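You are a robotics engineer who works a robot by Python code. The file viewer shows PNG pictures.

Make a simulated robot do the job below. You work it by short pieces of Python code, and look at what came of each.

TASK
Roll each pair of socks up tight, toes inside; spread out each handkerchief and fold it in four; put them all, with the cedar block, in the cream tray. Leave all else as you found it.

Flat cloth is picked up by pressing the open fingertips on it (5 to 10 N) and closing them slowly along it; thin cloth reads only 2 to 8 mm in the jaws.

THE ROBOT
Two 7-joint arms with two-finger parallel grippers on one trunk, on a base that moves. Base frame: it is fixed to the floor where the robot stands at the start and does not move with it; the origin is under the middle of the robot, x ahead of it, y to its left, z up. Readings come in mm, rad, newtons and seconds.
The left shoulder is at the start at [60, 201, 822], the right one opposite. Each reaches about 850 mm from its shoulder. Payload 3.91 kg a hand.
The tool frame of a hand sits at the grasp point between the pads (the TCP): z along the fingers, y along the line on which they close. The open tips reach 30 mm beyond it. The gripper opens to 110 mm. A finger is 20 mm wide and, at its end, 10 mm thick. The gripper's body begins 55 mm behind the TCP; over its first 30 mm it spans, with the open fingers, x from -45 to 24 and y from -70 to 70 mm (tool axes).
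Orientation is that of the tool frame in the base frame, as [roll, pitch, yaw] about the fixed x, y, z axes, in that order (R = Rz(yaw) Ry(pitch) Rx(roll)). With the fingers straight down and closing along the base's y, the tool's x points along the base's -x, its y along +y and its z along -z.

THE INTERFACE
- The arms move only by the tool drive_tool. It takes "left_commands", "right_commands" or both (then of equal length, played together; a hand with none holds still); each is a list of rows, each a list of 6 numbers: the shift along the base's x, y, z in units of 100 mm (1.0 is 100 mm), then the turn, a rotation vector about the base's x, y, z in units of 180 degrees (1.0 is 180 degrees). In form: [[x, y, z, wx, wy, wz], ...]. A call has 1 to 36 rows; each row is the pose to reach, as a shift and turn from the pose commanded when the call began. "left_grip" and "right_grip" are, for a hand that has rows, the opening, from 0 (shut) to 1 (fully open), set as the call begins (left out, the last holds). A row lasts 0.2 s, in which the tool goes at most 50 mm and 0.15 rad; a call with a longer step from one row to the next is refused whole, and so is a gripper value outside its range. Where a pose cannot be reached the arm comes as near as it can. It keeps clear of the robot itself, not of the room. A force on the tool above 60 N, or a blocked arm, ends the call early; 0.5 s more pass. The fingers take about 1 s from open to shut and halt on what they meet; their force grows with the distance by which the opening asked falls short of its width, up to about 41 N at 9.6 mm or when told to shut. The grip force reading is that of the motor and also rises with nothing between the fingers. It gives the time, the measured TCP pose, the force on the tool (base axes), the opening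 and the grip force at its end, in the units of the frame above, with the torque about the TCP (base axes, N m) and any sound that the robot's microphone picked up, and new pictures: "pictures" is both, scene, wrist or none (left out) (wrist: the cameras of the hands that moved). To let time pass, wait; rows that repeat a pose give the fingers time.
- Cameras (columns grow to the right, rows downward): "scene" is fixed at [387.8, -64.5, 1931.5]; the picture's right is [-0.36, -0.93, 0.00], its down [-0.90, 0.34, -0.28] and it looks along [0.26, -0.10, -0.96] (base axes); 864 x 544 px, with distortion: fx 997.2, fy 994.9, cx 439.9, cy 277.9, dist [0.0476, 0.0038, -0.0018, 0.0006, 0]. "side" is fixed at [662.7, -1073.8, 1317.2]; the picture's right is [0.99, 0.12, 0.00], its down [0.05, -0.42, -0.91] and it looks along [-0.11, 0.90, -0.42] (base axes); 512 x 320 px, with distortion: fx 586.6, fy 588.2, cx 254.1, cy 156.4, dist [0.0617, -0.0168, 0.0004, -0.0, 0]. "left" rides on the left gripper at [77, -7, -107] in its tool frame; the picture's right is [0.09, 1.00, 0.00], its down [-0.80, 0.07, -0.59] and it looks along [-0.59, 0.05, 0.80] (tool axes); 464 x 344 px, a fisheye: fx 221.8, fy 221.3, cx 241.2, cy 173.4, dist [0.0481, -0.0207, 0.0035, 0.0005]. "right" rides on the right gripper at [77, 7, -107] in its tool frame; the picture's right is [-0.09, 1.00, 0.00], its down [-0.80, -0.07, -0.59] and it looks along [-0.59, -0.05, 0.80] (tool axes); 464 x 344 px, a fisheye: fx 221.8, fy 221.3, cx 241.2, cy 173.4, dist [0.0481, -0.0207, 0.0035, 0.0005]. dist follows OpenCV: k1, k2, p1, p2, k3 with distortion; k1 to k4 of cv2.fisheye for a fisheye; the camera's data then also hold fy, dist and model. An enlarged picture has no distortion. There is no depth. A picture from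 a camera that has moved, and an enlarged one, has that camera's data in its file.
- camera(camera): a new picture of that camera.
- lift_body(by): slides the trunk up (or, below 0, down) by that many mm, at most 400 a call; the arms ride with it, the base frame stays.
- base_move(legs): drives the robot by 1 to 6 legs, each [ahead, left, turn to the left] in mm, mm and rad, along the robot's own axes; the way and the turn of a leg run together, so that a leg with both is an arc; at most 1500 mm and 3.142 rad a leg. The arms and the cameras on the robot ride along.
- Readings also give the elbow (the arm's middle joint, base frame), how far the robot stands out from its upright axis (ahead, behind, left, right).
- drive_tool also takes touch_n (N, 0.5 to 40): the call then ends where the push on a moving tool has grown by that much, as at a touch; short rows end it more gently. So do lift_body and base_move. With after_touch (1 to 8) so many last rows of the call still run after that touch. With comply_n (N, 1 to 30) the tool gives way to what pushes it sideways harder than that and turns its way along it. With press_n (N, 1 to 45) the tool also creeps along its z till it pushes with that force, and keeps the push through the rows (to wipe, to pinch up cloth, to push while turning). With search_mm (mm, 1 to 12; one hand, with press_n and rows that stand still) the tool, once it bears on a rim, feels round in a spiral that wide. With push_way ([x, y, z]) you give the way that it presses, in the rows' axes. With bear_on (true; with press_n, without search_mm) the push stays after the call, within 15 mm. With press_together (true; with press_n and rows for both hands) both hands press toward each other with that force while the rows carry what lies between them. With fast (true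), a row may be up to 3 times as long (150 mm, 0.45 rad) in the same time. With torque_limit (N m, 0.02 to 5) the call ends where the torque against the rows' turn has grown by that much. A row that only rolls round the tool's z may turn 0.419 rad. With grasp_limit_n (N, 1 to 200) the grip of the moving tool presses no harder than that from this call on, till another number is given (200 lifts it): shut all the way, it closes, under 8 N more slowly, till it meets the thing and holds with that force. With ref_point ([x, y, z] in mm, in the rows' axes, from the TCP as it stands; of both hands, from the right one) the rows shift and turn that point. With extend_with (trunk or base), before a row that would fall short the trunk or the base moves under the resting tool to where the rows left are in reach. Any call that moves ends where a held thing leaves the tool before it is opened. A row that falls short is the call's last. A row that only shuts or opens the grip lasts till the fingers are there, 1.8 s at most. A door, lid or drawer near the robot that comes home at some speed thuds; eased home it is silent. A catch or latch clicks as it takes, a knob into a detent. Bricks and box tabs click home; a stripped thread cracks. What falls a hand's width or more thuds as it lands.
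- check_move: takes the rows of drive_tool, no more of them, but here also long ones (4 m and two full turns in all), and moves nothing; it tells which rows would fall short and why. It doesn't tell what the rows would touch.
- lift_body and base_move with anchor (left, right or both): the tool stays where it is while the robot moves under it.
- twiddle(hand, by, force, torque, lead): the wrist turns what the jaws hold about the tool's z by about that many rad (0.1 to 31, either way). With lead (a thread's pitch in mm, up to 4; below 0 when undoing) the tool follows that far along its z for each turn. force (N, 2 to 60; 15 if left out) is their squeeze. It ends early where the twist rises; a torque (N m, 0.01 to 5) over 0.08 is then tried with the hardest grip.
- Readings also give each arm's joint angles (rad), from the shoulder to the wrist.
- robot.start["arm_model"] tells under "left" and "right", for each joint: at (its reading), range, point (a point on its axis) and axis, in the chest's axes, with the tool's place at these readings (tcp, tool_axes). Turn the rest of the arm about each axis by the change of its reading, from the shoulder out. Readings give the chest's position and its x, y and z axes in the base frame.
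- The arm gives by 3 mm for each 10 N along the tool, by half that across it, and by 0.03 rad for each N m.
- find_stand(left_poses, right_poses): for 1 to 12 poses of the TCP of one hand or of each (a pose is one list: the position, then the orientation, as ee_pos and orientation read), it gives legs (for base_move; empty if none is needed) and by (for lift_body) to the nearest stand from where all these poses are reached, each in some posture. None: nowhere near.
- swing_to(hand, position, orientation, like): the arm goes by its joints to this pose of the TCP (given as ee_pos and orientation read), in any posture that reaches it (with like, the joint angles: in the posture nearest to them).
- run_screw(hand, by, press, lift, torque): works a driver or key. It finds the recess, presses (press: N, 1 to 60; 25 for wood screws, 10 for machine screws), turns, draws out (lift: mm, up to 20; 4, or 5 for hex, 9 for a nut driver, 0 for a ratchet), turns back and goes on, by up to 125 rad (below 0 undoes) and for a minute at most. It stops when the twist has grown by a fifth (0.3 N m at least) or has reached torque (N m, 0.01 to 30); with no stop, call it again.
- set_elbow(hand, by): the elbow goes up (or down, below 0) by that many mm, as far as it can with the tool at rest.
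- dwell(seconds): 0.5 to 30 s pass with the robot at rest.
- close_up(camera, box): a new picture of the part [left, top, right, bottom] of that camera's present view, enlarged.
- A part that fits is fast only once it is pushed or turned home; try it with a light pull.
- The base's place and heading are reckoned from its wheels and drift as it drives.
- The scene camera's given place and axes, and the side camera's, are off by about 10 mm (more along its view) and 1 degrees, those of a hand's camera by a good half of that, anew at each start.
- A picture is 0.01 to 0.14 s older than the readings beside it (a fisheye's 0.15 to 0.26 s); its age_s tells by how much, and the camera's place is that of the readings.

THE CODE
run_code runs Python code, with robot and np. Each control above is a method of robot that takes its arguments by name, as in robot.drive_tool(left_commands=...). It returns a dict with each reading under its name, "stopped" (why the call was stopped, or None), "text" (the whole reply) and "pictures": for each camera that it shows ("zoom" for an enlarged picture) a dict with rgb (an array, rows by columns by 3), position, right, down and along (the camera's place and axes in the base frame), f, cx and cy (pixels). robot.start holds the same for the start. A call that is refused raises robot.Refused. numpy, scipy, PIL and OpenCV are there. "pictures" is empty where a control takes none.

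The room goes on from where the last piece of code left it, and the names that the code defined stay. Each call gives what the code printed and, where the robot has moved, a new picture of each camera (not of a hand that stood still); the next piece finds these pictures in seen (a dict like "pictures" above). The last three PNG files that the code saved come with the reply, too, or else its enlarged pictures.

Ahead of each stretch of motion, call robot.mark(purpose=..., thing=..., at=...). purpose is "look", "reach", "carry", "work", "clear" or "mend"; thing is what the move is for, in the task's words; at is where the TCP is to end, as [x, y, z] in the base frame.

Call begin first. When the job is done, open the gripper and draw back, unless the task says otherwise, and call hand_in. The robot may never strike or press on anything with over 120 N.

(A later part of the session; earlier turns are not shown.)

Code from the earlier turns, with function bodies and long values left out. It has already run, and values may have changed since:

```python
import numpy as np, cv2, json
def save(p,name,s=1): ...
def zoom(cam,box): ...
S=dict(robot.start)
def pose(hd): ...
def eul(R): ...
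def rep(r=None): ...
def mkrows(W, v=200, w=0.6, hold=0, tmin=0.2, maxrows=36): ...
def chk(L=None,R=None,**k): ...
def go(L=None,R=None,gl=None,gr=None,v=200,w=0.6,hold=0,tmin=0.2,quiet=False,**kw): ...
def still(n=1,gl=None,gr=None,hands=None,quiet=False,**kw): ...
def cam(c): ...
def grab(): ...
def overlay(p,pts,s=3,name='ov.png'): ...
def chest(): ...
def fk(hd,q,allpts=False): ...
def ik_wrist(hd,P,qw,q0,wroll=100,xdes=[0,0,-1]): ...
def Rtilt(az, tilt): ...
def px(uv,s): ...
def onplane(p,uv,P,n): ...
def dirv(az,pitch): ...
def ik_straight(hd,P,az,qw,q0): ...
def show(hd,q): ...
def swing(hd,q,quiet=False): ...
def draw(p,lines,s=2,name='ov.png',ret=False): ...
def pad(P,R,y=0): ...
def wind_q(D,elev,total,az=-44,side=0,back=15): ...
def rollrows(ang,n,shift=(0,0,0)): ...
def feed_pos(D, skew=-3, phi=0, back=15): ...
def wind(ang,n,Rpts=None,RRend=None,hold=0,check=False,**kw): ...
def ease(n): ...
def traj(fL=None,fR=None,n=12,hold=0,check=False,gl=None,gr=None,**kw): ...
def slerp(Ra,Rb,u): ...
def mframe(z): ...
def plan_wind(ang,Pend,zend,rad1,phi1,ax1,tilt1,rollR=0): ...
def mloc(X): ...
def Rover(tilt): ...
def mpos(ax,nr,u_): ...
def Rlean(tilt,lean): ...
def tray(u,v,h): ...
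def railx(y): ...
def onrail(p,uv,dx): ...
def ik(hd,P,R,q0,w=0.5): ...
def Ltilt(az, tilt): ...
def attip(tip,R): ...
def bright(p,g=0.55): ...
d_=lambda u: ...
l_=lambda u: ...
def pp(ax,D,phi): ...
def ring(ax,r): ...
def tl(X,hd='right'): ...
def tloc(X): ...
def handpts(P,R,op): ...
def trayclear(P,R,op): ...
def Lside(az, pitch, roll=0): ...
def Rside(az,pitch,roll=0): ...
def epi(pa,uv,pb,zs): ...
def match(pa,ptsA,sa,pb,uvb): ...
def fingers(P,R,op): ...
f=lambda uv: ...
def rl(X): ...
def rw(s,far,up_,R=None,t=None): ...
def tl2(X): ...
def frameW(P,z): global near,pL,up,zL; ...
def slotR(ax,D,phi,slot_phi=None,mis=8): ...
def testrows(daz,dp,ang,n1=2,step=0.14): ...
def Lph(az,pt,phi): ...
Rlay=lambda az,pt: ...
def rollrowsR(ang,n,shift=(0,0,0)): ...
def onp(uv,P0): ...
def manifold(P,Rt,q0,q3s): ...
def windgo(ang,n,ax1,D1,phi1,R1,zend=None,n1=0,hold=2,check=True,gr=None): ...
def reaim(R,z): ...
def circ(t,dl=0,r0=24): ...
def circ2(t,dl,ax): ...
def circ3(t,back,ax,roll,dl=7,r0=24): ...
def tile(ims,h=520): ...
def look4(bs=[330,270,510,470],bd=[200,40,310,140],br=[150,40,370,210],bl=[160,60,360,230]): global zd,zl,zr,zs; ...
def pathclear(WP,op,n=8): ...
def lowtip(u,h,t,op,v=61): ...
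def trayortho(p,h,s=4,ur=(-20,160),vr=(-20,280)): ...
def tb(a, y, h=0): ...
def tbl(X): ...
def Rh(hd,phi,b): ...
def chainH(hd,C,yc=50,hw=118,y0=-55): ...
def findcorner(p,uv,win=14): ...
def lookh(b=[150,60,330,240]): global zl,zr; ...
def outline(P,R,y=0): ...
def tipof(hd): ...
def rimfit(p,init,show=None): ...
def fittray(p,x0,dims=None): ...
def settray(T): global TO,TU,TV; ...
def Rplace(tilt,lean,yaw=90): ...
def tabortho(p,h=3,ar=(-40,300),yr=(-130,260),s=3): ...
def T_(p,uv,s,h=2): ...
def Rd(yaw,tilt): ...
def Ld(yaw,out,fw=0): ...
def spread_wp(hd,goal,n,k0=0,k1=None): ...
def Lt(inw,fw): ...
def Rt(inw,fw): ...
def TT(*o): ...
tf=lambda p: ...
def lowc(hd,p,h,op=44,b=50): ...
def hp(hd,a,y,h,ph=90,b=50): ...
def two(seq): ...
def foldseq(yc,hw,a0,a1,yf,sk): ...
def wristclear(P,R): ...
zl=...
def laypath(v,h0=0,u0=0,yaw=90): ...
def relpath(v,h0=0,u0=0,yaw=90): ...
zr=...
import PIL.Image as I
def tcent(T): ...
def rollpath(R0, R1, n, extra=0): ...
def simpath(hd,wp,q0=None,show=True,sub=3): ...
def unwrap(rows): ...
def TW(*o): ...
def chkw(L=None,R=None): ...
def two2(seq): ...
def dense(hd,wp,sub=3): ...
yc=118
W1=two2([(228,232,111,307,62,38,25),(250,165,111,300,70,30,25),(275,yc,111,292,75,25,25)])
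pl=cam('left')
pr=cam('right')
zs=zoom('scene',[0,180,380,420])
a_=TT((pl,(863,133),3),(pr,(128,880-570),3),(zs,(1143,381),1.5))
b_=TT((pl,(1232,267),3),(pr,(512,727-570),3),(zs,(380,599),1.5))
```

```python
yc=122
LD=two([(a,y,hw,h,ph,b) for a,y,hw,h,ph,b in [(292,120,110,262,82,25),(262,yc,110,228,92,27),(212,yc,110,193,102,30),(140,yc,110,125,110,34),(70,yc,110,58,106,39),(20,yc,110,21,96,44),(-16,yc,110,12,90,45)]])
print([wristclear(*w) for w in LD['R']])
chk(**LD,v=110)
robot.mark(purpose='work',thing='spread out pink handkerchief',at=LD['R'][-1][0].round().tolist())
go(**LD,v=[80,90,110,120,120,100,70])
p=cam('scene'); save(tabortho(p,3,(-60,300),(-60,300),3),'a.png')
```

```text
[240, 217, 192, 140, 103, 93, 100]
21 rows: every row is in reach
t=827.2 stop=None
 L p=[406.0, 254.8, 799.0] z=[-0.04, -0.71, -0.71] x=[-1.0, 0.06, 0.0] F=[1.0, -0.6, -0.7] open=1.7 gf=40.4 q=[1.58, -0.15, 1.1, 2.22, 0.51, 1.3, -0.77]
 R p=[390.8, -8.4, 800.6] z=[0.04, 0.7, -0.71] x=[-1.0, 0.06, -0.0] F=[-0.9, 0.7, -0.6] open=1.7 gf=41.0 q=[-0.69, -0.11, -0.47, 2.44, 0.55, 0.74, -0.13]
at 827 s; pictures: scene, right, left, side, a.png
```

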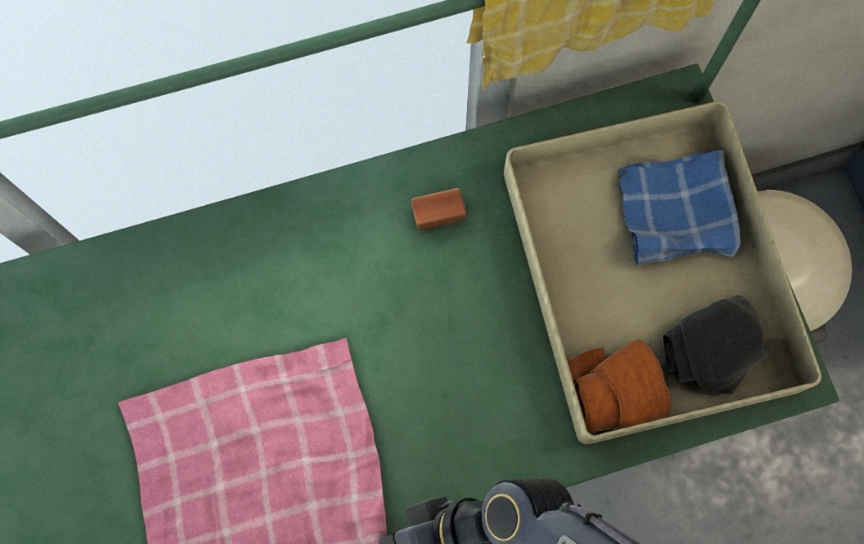

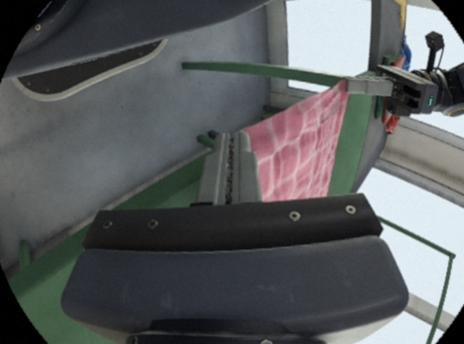

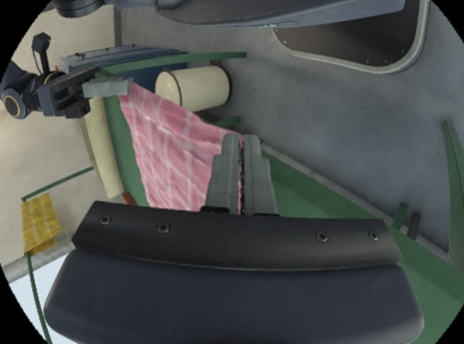

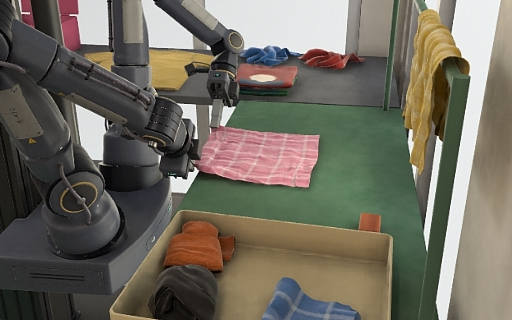

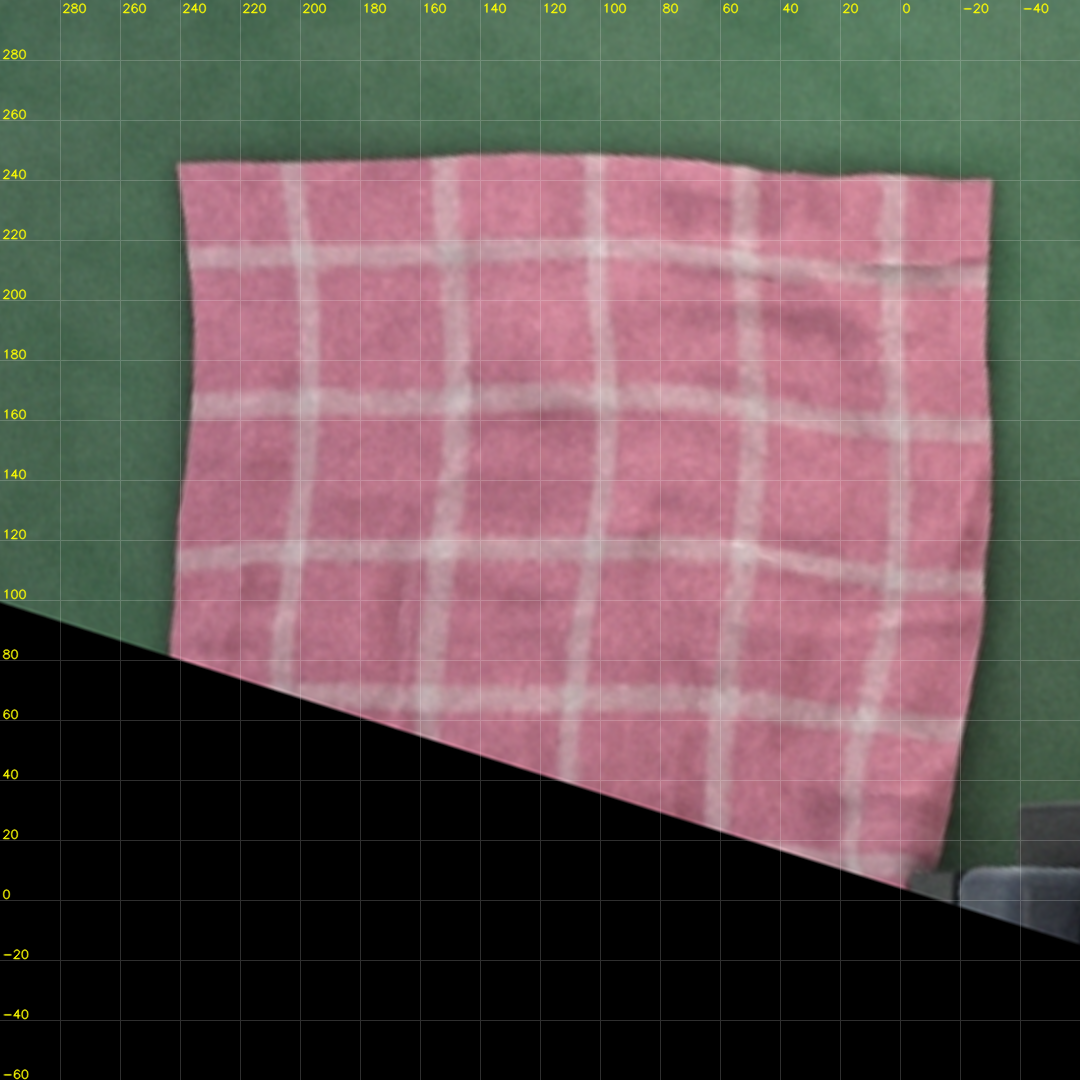

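```python
W=two([(-16,121,109,1,90,47)])
robot.mark(purpose='work',thing='spread out pink handkerchief',at=W['R'][-1][0].round().tolist())
go(**W,gl=50,gr=50,v=30,hold=6)
lookh([150,50,330,230]); p=cam('scene'); save(tabortho(p,3,(-60,300),(-60,300),3),'b.png')
```

```text
t=829.0 stop=None
 L p=[403.9, 250.6, 790.7] z=[-0.02, -0.68, -0.73] x=[-1.0, 0.04, -0.01] F=[1.4, 0.8, -0.4] open=49.8 gf=0.1 q=[1.57, -0.18, 1.1, 2.25, 0.52, 1.25, -0.78]
 R p=[391.4, -8.3, 790.1] z=[0.03, 0.68, -0.73] x=[-1.0, 0.05, 0.0] F=[-0.9, -0.5, -0.5] open=50.2 gf=0.0 q=[-0.69, -0.07, -0.47, 2.44, 0.55, 0.72, -0.15]
at 829 s; pictures: scene, right, left, side, a.png, b.png
```

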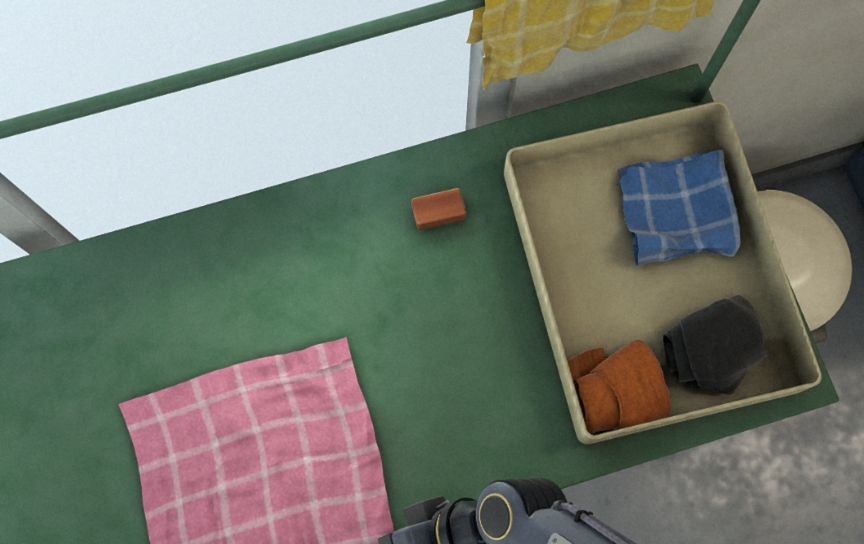

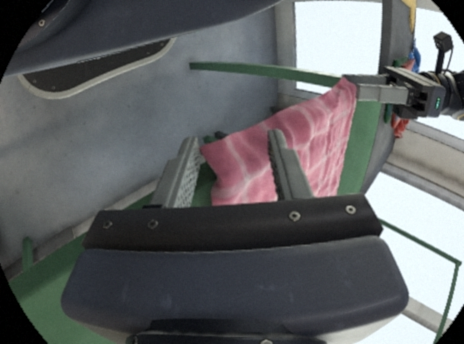

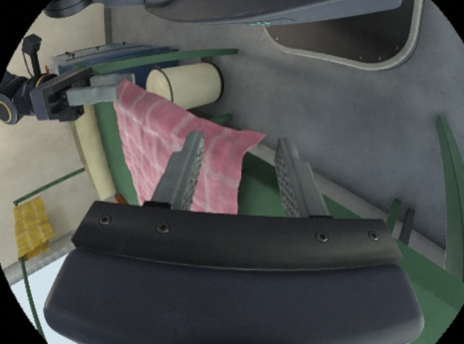

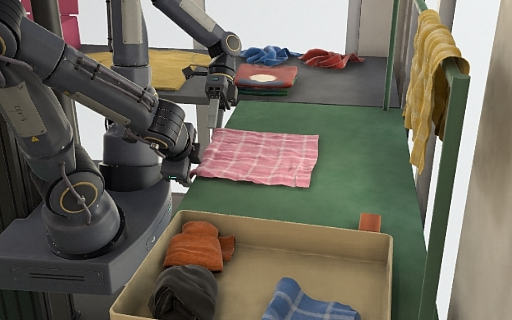

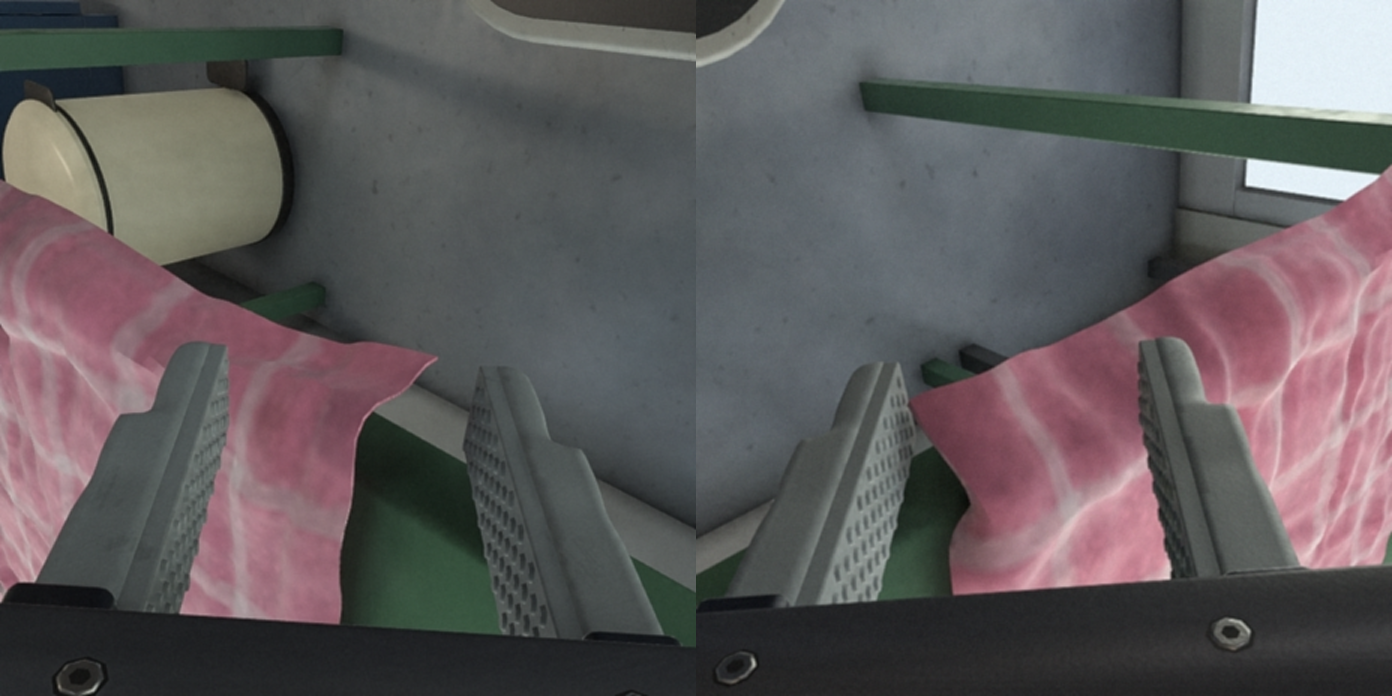

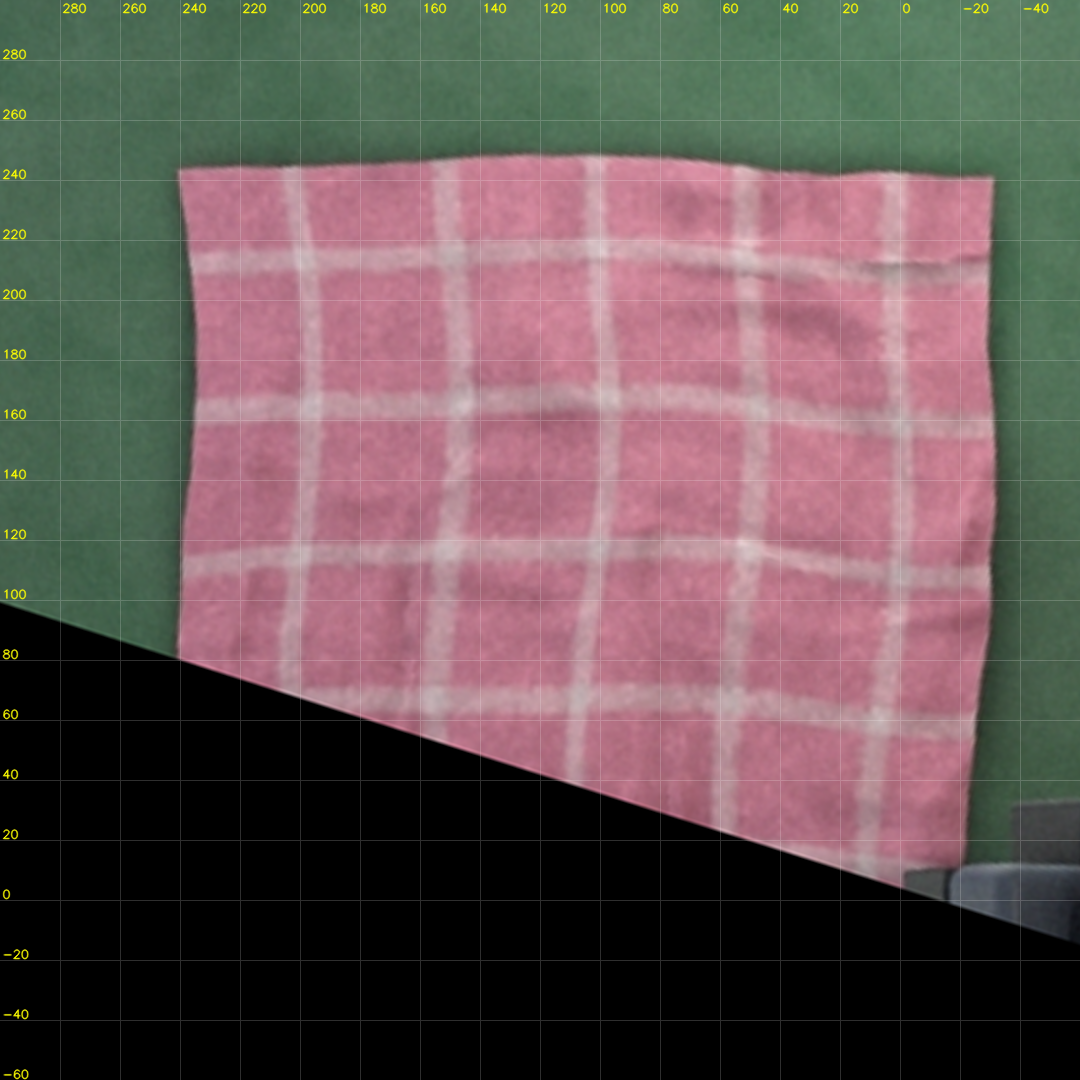

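```python
z3r=zoom('right',[315,50,385,120]); z3l=zoom('left',[90,55,160,125])
def ovl(z,hd,sc=1.5):
    im=cv2.resize(z['rgb'].astype(np.uint8),None,fx=sc,fy=sc,interpolation=cv2.INTER_CUBIC); return im
save(tile([z3r['rgb'],z3l['rgb']],696),'a.png')
for h in(0,-8,-15,-22): print(h,T_(zl,(438,357),1.5,h),T_(zr,(216,400),1.5,h))
print('edge at table', T_(zl,(362,430),1.5,2),T_(zr,(258,535),1.5,2))
```

```text
0 [-33. 248.   0.] [-25. -16.   0.]
-8 [-28. 243.  -8.] [-21. -12.  -8.]
-15 [-24. 238. -15.] [-16.  -8. -15.]
-22 [-20. 234. -22.] [-12.  -4. -22.]
edge at table [-11. 234.   2.] [  9. -15.   2.]
at 829 s; pictures: a.png
```

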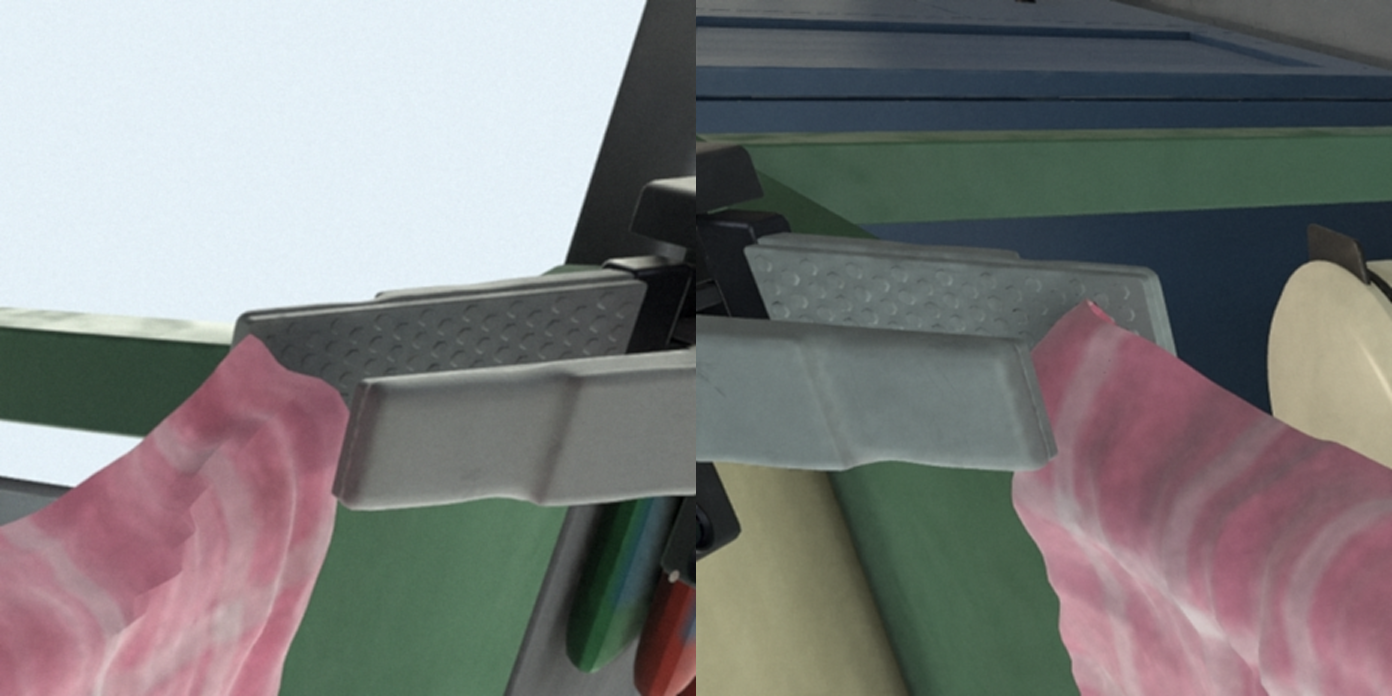

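```python
print('L',TT((zl,(438,357),1.5),(z3r,(250,334),1.5)),'R',TT((zr,(216,400),1.5),(z3l,(1090-696,300),1.5)))
print('L stripe',TT((zl,(300,345),1.5),(z3r,(162,428),1.5)),'R stripe',TT((zr,(1000-696,368),1.5),(z3l,(1120-696,333),1.5)))
for hd,w in(('left',hp('left',-16,214,-8,90,50)),('right',hp('right',-15,14,-8,90,50)),('left',pose('left')),('right',pose('right'))):
    print(hd,[[tbl(f[k]).tolist() for k in(2,3)] for f in fingers(*w,58)])
```

```text
L (array([-26., 240., -12.]), [0.3, 0.3]) R (array([-21., -12.,  -8.]), [0.8, 0.8])
L stripe (array([-16., 203., -10.]), [1.5, 1.5]) R stripe (array([-20.,  10.,  -5.]), [0.4, 0.4])
left [[[-26.0, 184.0, 17.0], [-26.0, 207.0, 44.0]], [[-26.0, 244.0, -33.0], [-26.0, 266.0, -6.0]]]
right [[[-25.0, -16.0, -33.0], [-25.0, -38.0, -6.0]], [[-25.0, 44.0, 17.0], [-25.0, 21.0, 44.0]]]
left [[[-26.0, 201.0, 28.0], [-27.0, 225.0, 54.0]], [[-26.0, 258.0, -25.0], [-27.0, 282.0, 1.0]]]
right [[[-26.0, -17.0, -25.0], [-26.0, -41.0, 0.0]], [[-26.0, 40.0, 28.0], [-26.0, 16.0, 53.0]]]
at 829 s; pictures: none, as the robot has not moved
```

```python
A=dict(L=[hp('left',-16,213,-8,90,50)],R=[hp('right',-15,13,-7,90,50)])
B=dict(L=[hp('left',-16,216,4,90,48)],R=[hp('right',-15,10,4,90,48)])
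robot.mark(purpose='reach',thing='pink handkerchief',at=B['R'][0][0].round().tolist())
go(**A,gl=58,gr=58,v=40,quiet=True)
go(**B,gl=0,gr=0,v=16,hold=2)
lookh([150,50,330,230])
z3r=zoom('right',[310,50,380,120]); z3l=zoom('left',[95,55,165,125]); save(tile([z3r['rgb'],z3l['rgb']],696),'b.png')
```

```text
t=831.8 stop=None
 L p=[403.9, 236.2, 793.2] z=[-0.04, -0.66, -0.75] x=[-1.0, 0.06, 0.0] F=[1.0, -0.3, -0.5] open=1.7 gf=40.9 q=[1.52, -0.21, 1.11, 2.26, 0.54, 1.24, -0.74]
 R p=[392.9, -8.7, 793.2] z=[0.03, 0.66, -0.75] x=[-1.0, 0.05, -0.0] F=[-0.9, 0.6, -0.6] open=1.7 gf=41.2 q=[-0.69, -0.08, -0.44, 2.43, 0.49, 0.72, -0.07]
at 832 s; pictures: scene, right, left, side, a.png, b.png
```

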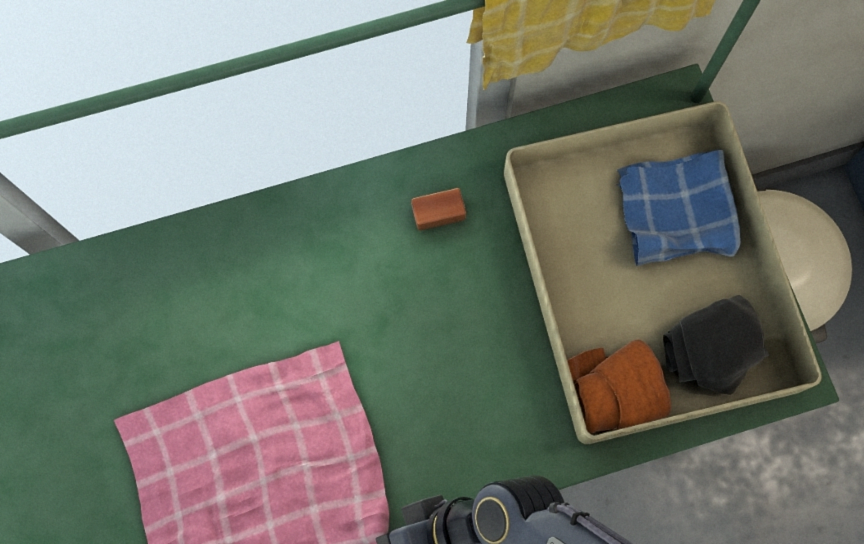

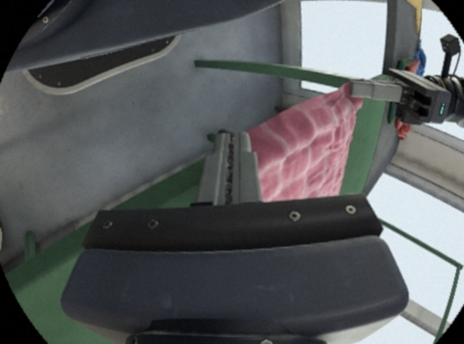

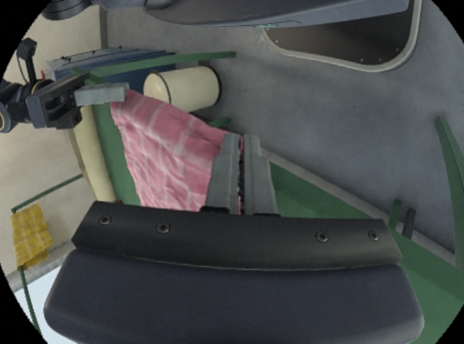

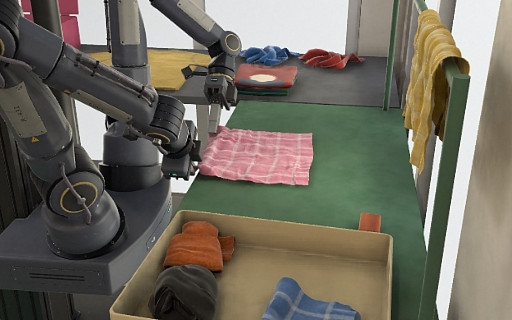

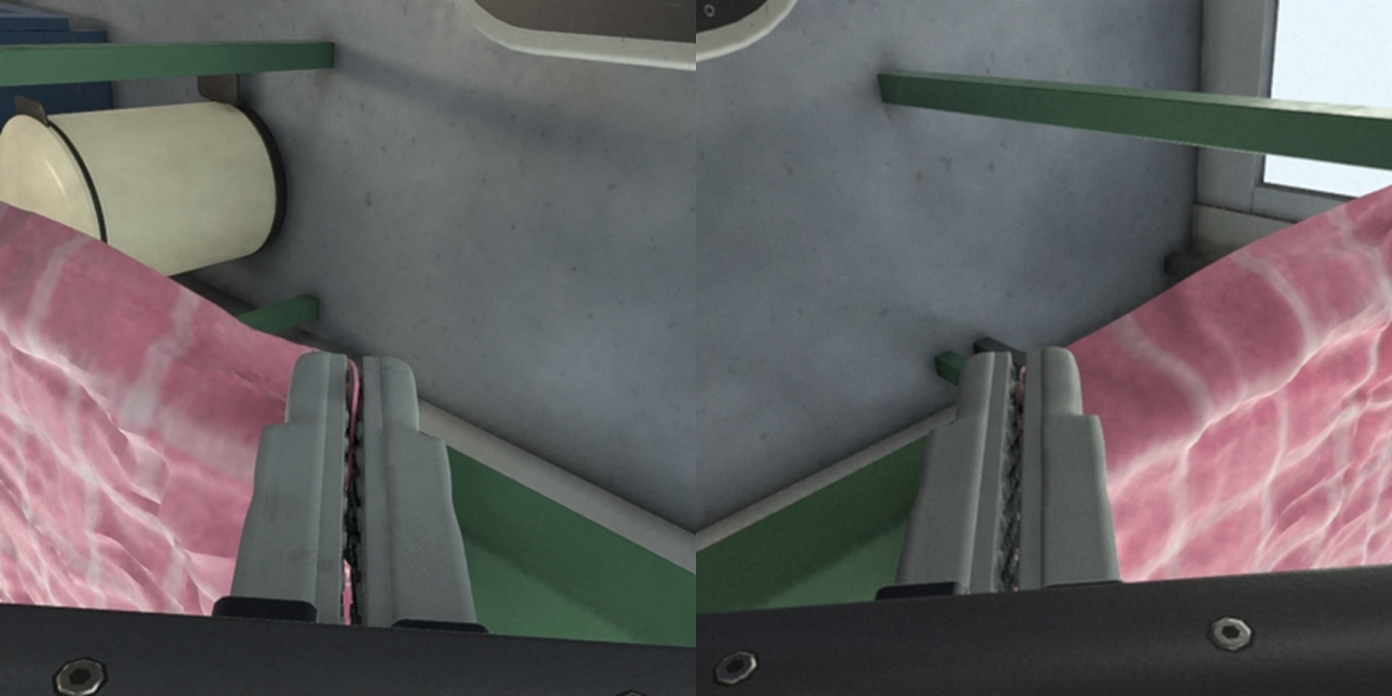

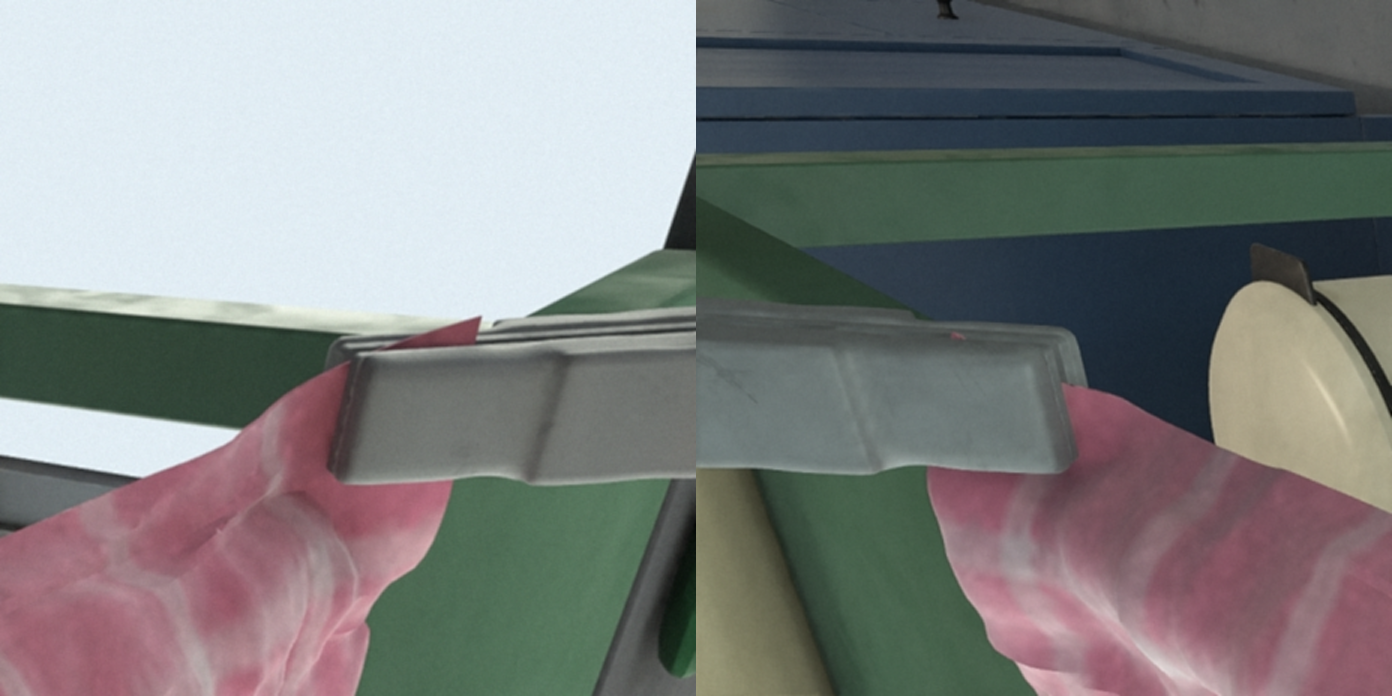

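```python
p=cam('scene'); save(tabortho(p,3,(-20,300),(-60,300),3),'a.png')
```

```text
at 832 s; pictures: a.png
```

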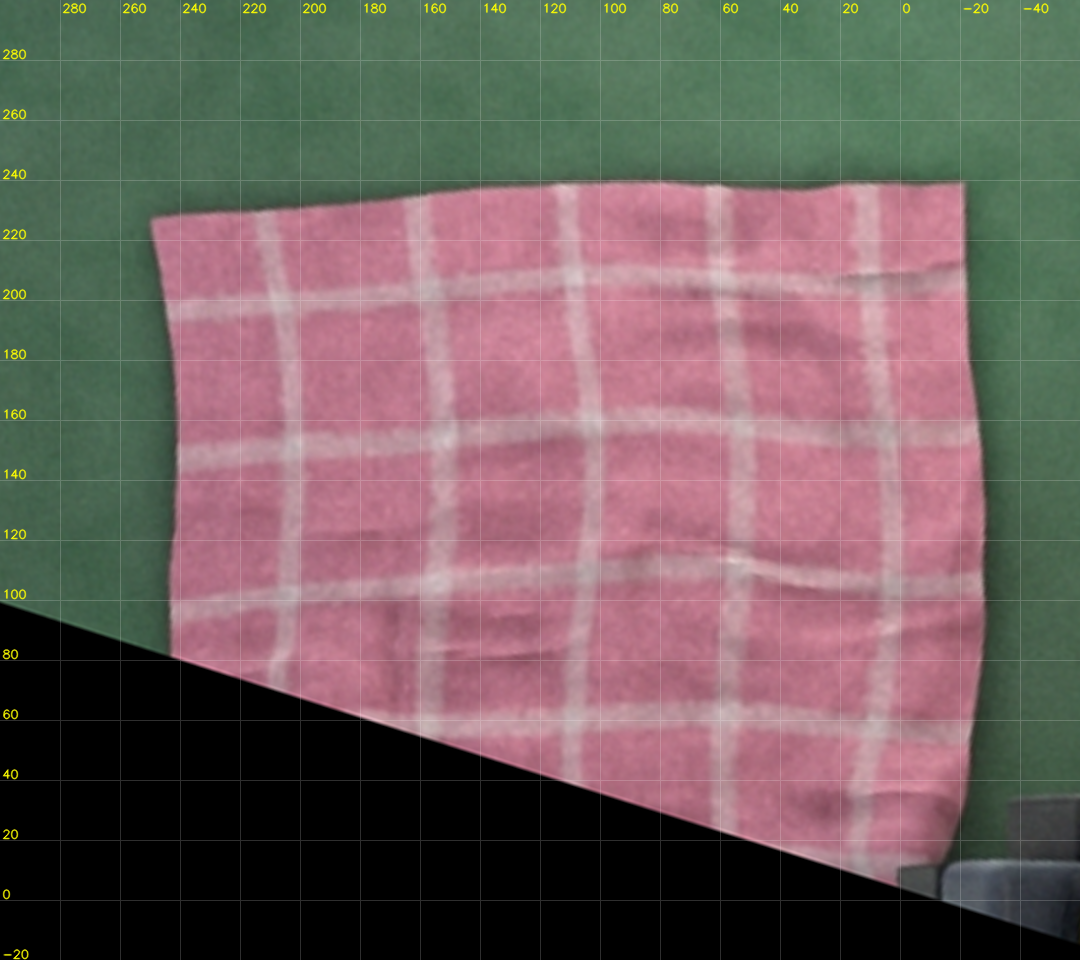

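```python
FD=two(foldseq(113,104,-16,224,114,-6))
wc=[wristclear(*w) for w in dense('right',FD['R'],2)]; print(wc)
r=chk(**FD,v=110,w=0.7)
qs=simpath('right',FD['R'])
```

```text
[95, 89, 75, 56, 46, 51, 51, 60, 67, 76, 86, 96]
26 rows: every row is in reach
r [-0.6   0.08 -0.53  2.23  0.65  1.09 -0.08] 0.0 elbow [ 216. -247. 1143.] wrist [ 447. -164.  947.]
r [-0.43  0.35 -0.58  1.99  0.9   1.54  0.31] 0.0 elbow [ 297. -210. 1137.] wrist [ 525. -198.  923.]
r [-0.47  0.27 -0.67  2.05  1.15  1.36  0.99] 0.0 elbow [ 275. -218. 1142.] wrist [ 504. -217.  928.]
r [-0.57  0.28 -0.72  2.08  1.3   1.03  1.56] 0.0 elbow [ 271. -211. 1144.] wrist [ 500. -198.  930.]
r [-0.63  0.43 -0.77  1.93  1.21  0.96  2.06] 0.0 elbow [ 306. -174. 1139.] wrist [ 545. -178.  933.]
r [-0.68  0.54 -0.82  1.8   1.08  0.98  2.34] 0.0 elbow [ 329. -142. 1131.] wrist [ 580. -162.  942.]
at 832 s; pictures: scene, side
```

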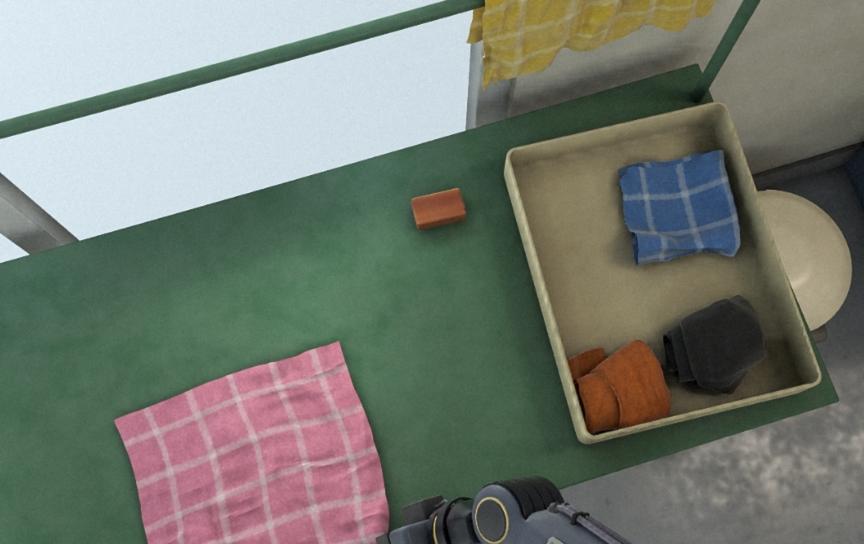

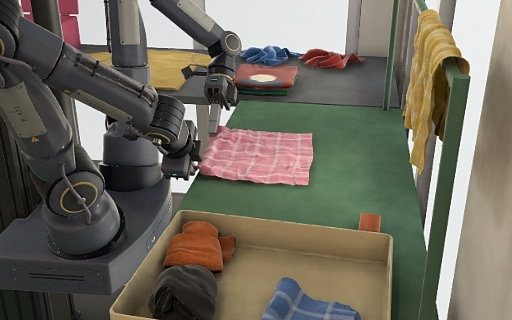

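```python
robot.mark(purpose='work',thing='fold pink handkerchief in half',at=FD['R'][-1][0].round().tolist())
go(**FD,v=110,w=0.7)
p=cam('scene'); save(tabortho(p,3,(40,300),(-60,300),3),'b.png'); lookh([130,30,350,250])
```

```text
t=838.1 stop=None
 L p=[631.3, 228.6, 807.9] z=[0.18, -0.72, -0.67] x=[0.95, -0.05, 0.31] F=[1.3, 0.0, -0.3] open=1.7 gf=41.2 q=[0.53, 0.44, 0.48, 1.68, 0.34, 0.95, 2.63]
 R p=[631.1, -22.8, 807.2] z=[0.25, 0.69, -0.68] x=[0.95, -0.05, 0.3] F=[-0.4, 0.5, -0.8] open=1.7 gf=41.1 q=[-0.74, 0.57, -0.91, 1.8, 1.12, 1.02, 2.33]
at 838 s; pictures: scene, right, left, side, b.png, a.png
```

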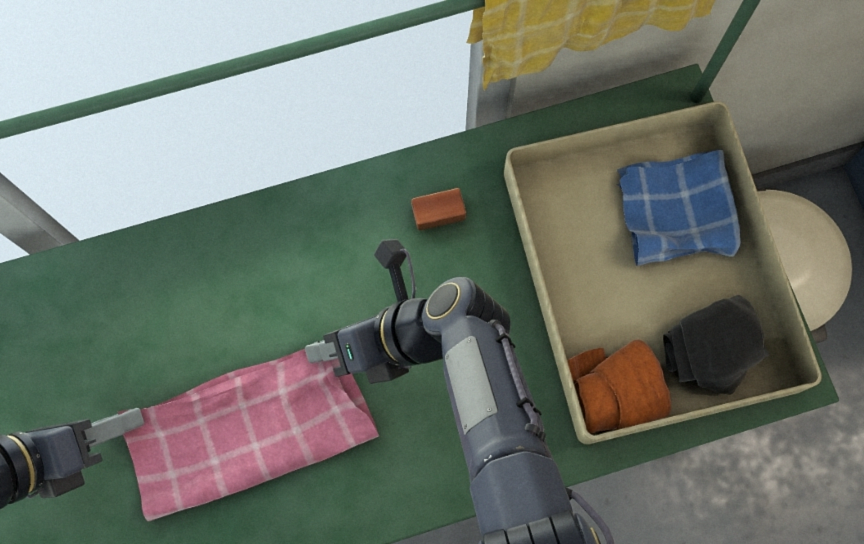

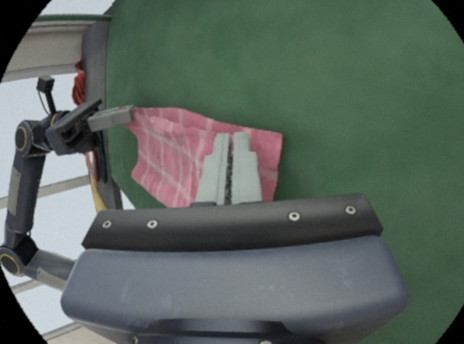

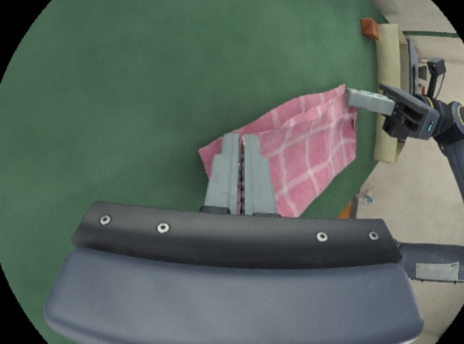

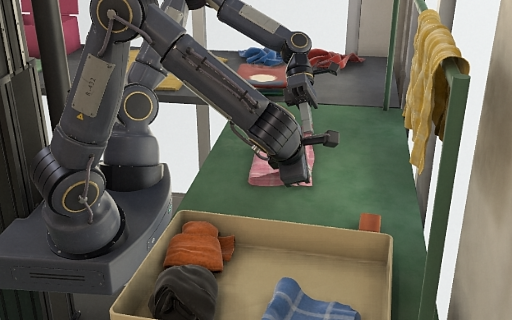

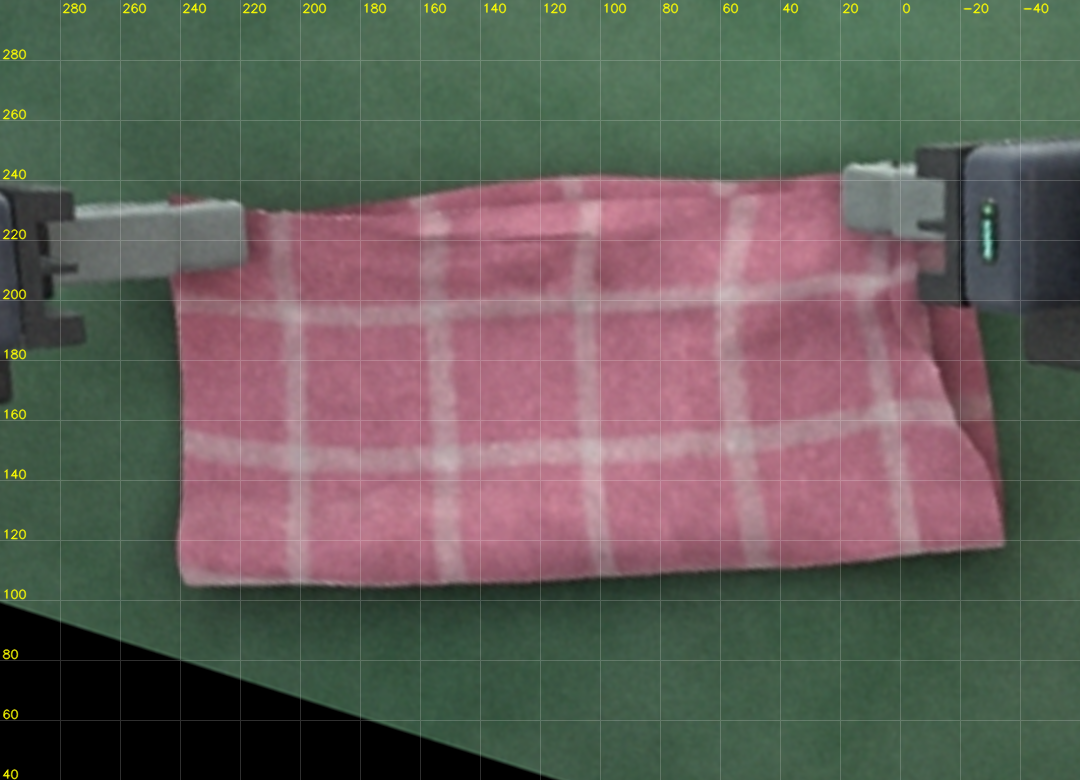

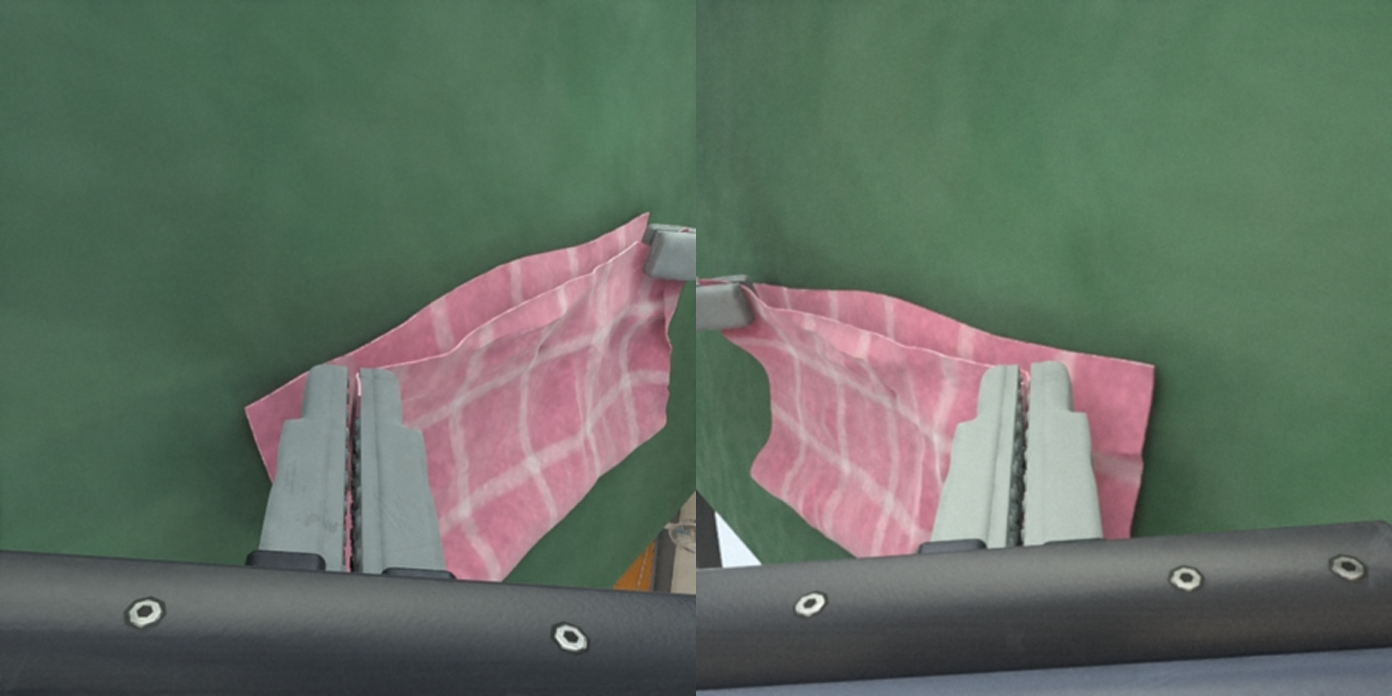

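```python
print('bottom L',T_(zl,(245,408),1.5,2),'bottom R',T_(zr,(458,365),1.5,2),T_(zl,(648,212),1.5,2))
print('top mid',TT((zl,(528,310),1.5),(zr,(862-696,331),1.5)),'bottom mid',TT((zl,(513,262),1.5),(zr,(889-696,297),1.5)))
print(tbl(tipof('left')),tbl(tipof('right')))
```

```text
bottom L [220. 238.   2.] bottom R [244. -19.   2.] [246. -44.   2.]
top mid (array([224., 112.,  15.]), [1.9, 1.9]) bottom mid (array([240., 106.,   6.]), [0.2, 0.2])
[218. 218.  21.] [230.  10.  20.]
at 838 s; pictures: none, as the robot has not moved
```

```python
W=two([(227,113.5,104,17,252,-45,-8,0)])
go(**W,v=30,quiet=True)
W=two([(227,113.5,104+34,22,252,-45,-8,0),(227,113.5,104+60,52,246,-46,-8,0)])
robot.mark(purpose='clear',thing='pink handkerchief',at=W['R'][-1][0].round().tolist())
still(2,gl=13,gr=13,quiet=True)
go(**W,v=[50,90])
p=cam('scene'); save(tabortho(p,3,(40,300),(-60,300),3),'b.png'); lookh([150,30,350,230])
```

```text
t=841.8 stop=None
 L p=[633.4, 287.7, 838.0] z=[0.25, -0.71, -0.66] x=[0.91, -0.06, 0.4] F=[1.4, 0.6, -0.7] open=12.5 gf=0.0 q=[0.64, 0.37, 0.47, 1.6, 0.38, 1.07, 2.49]
 R p=[630.2, -82.4, 837.6] z=[0.33, 0.68, -0.66] x=[0.91, -0.04, 0.41] F=[-0.8, -0.5, -1.1] open=12.9 gf=0.1 q=[-0.7, 0.44, -0.97, 1.8, 1.02, 1.04, 2.25]
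at 842 s; pictures: scene, right, left, side, b.png, a.png
```

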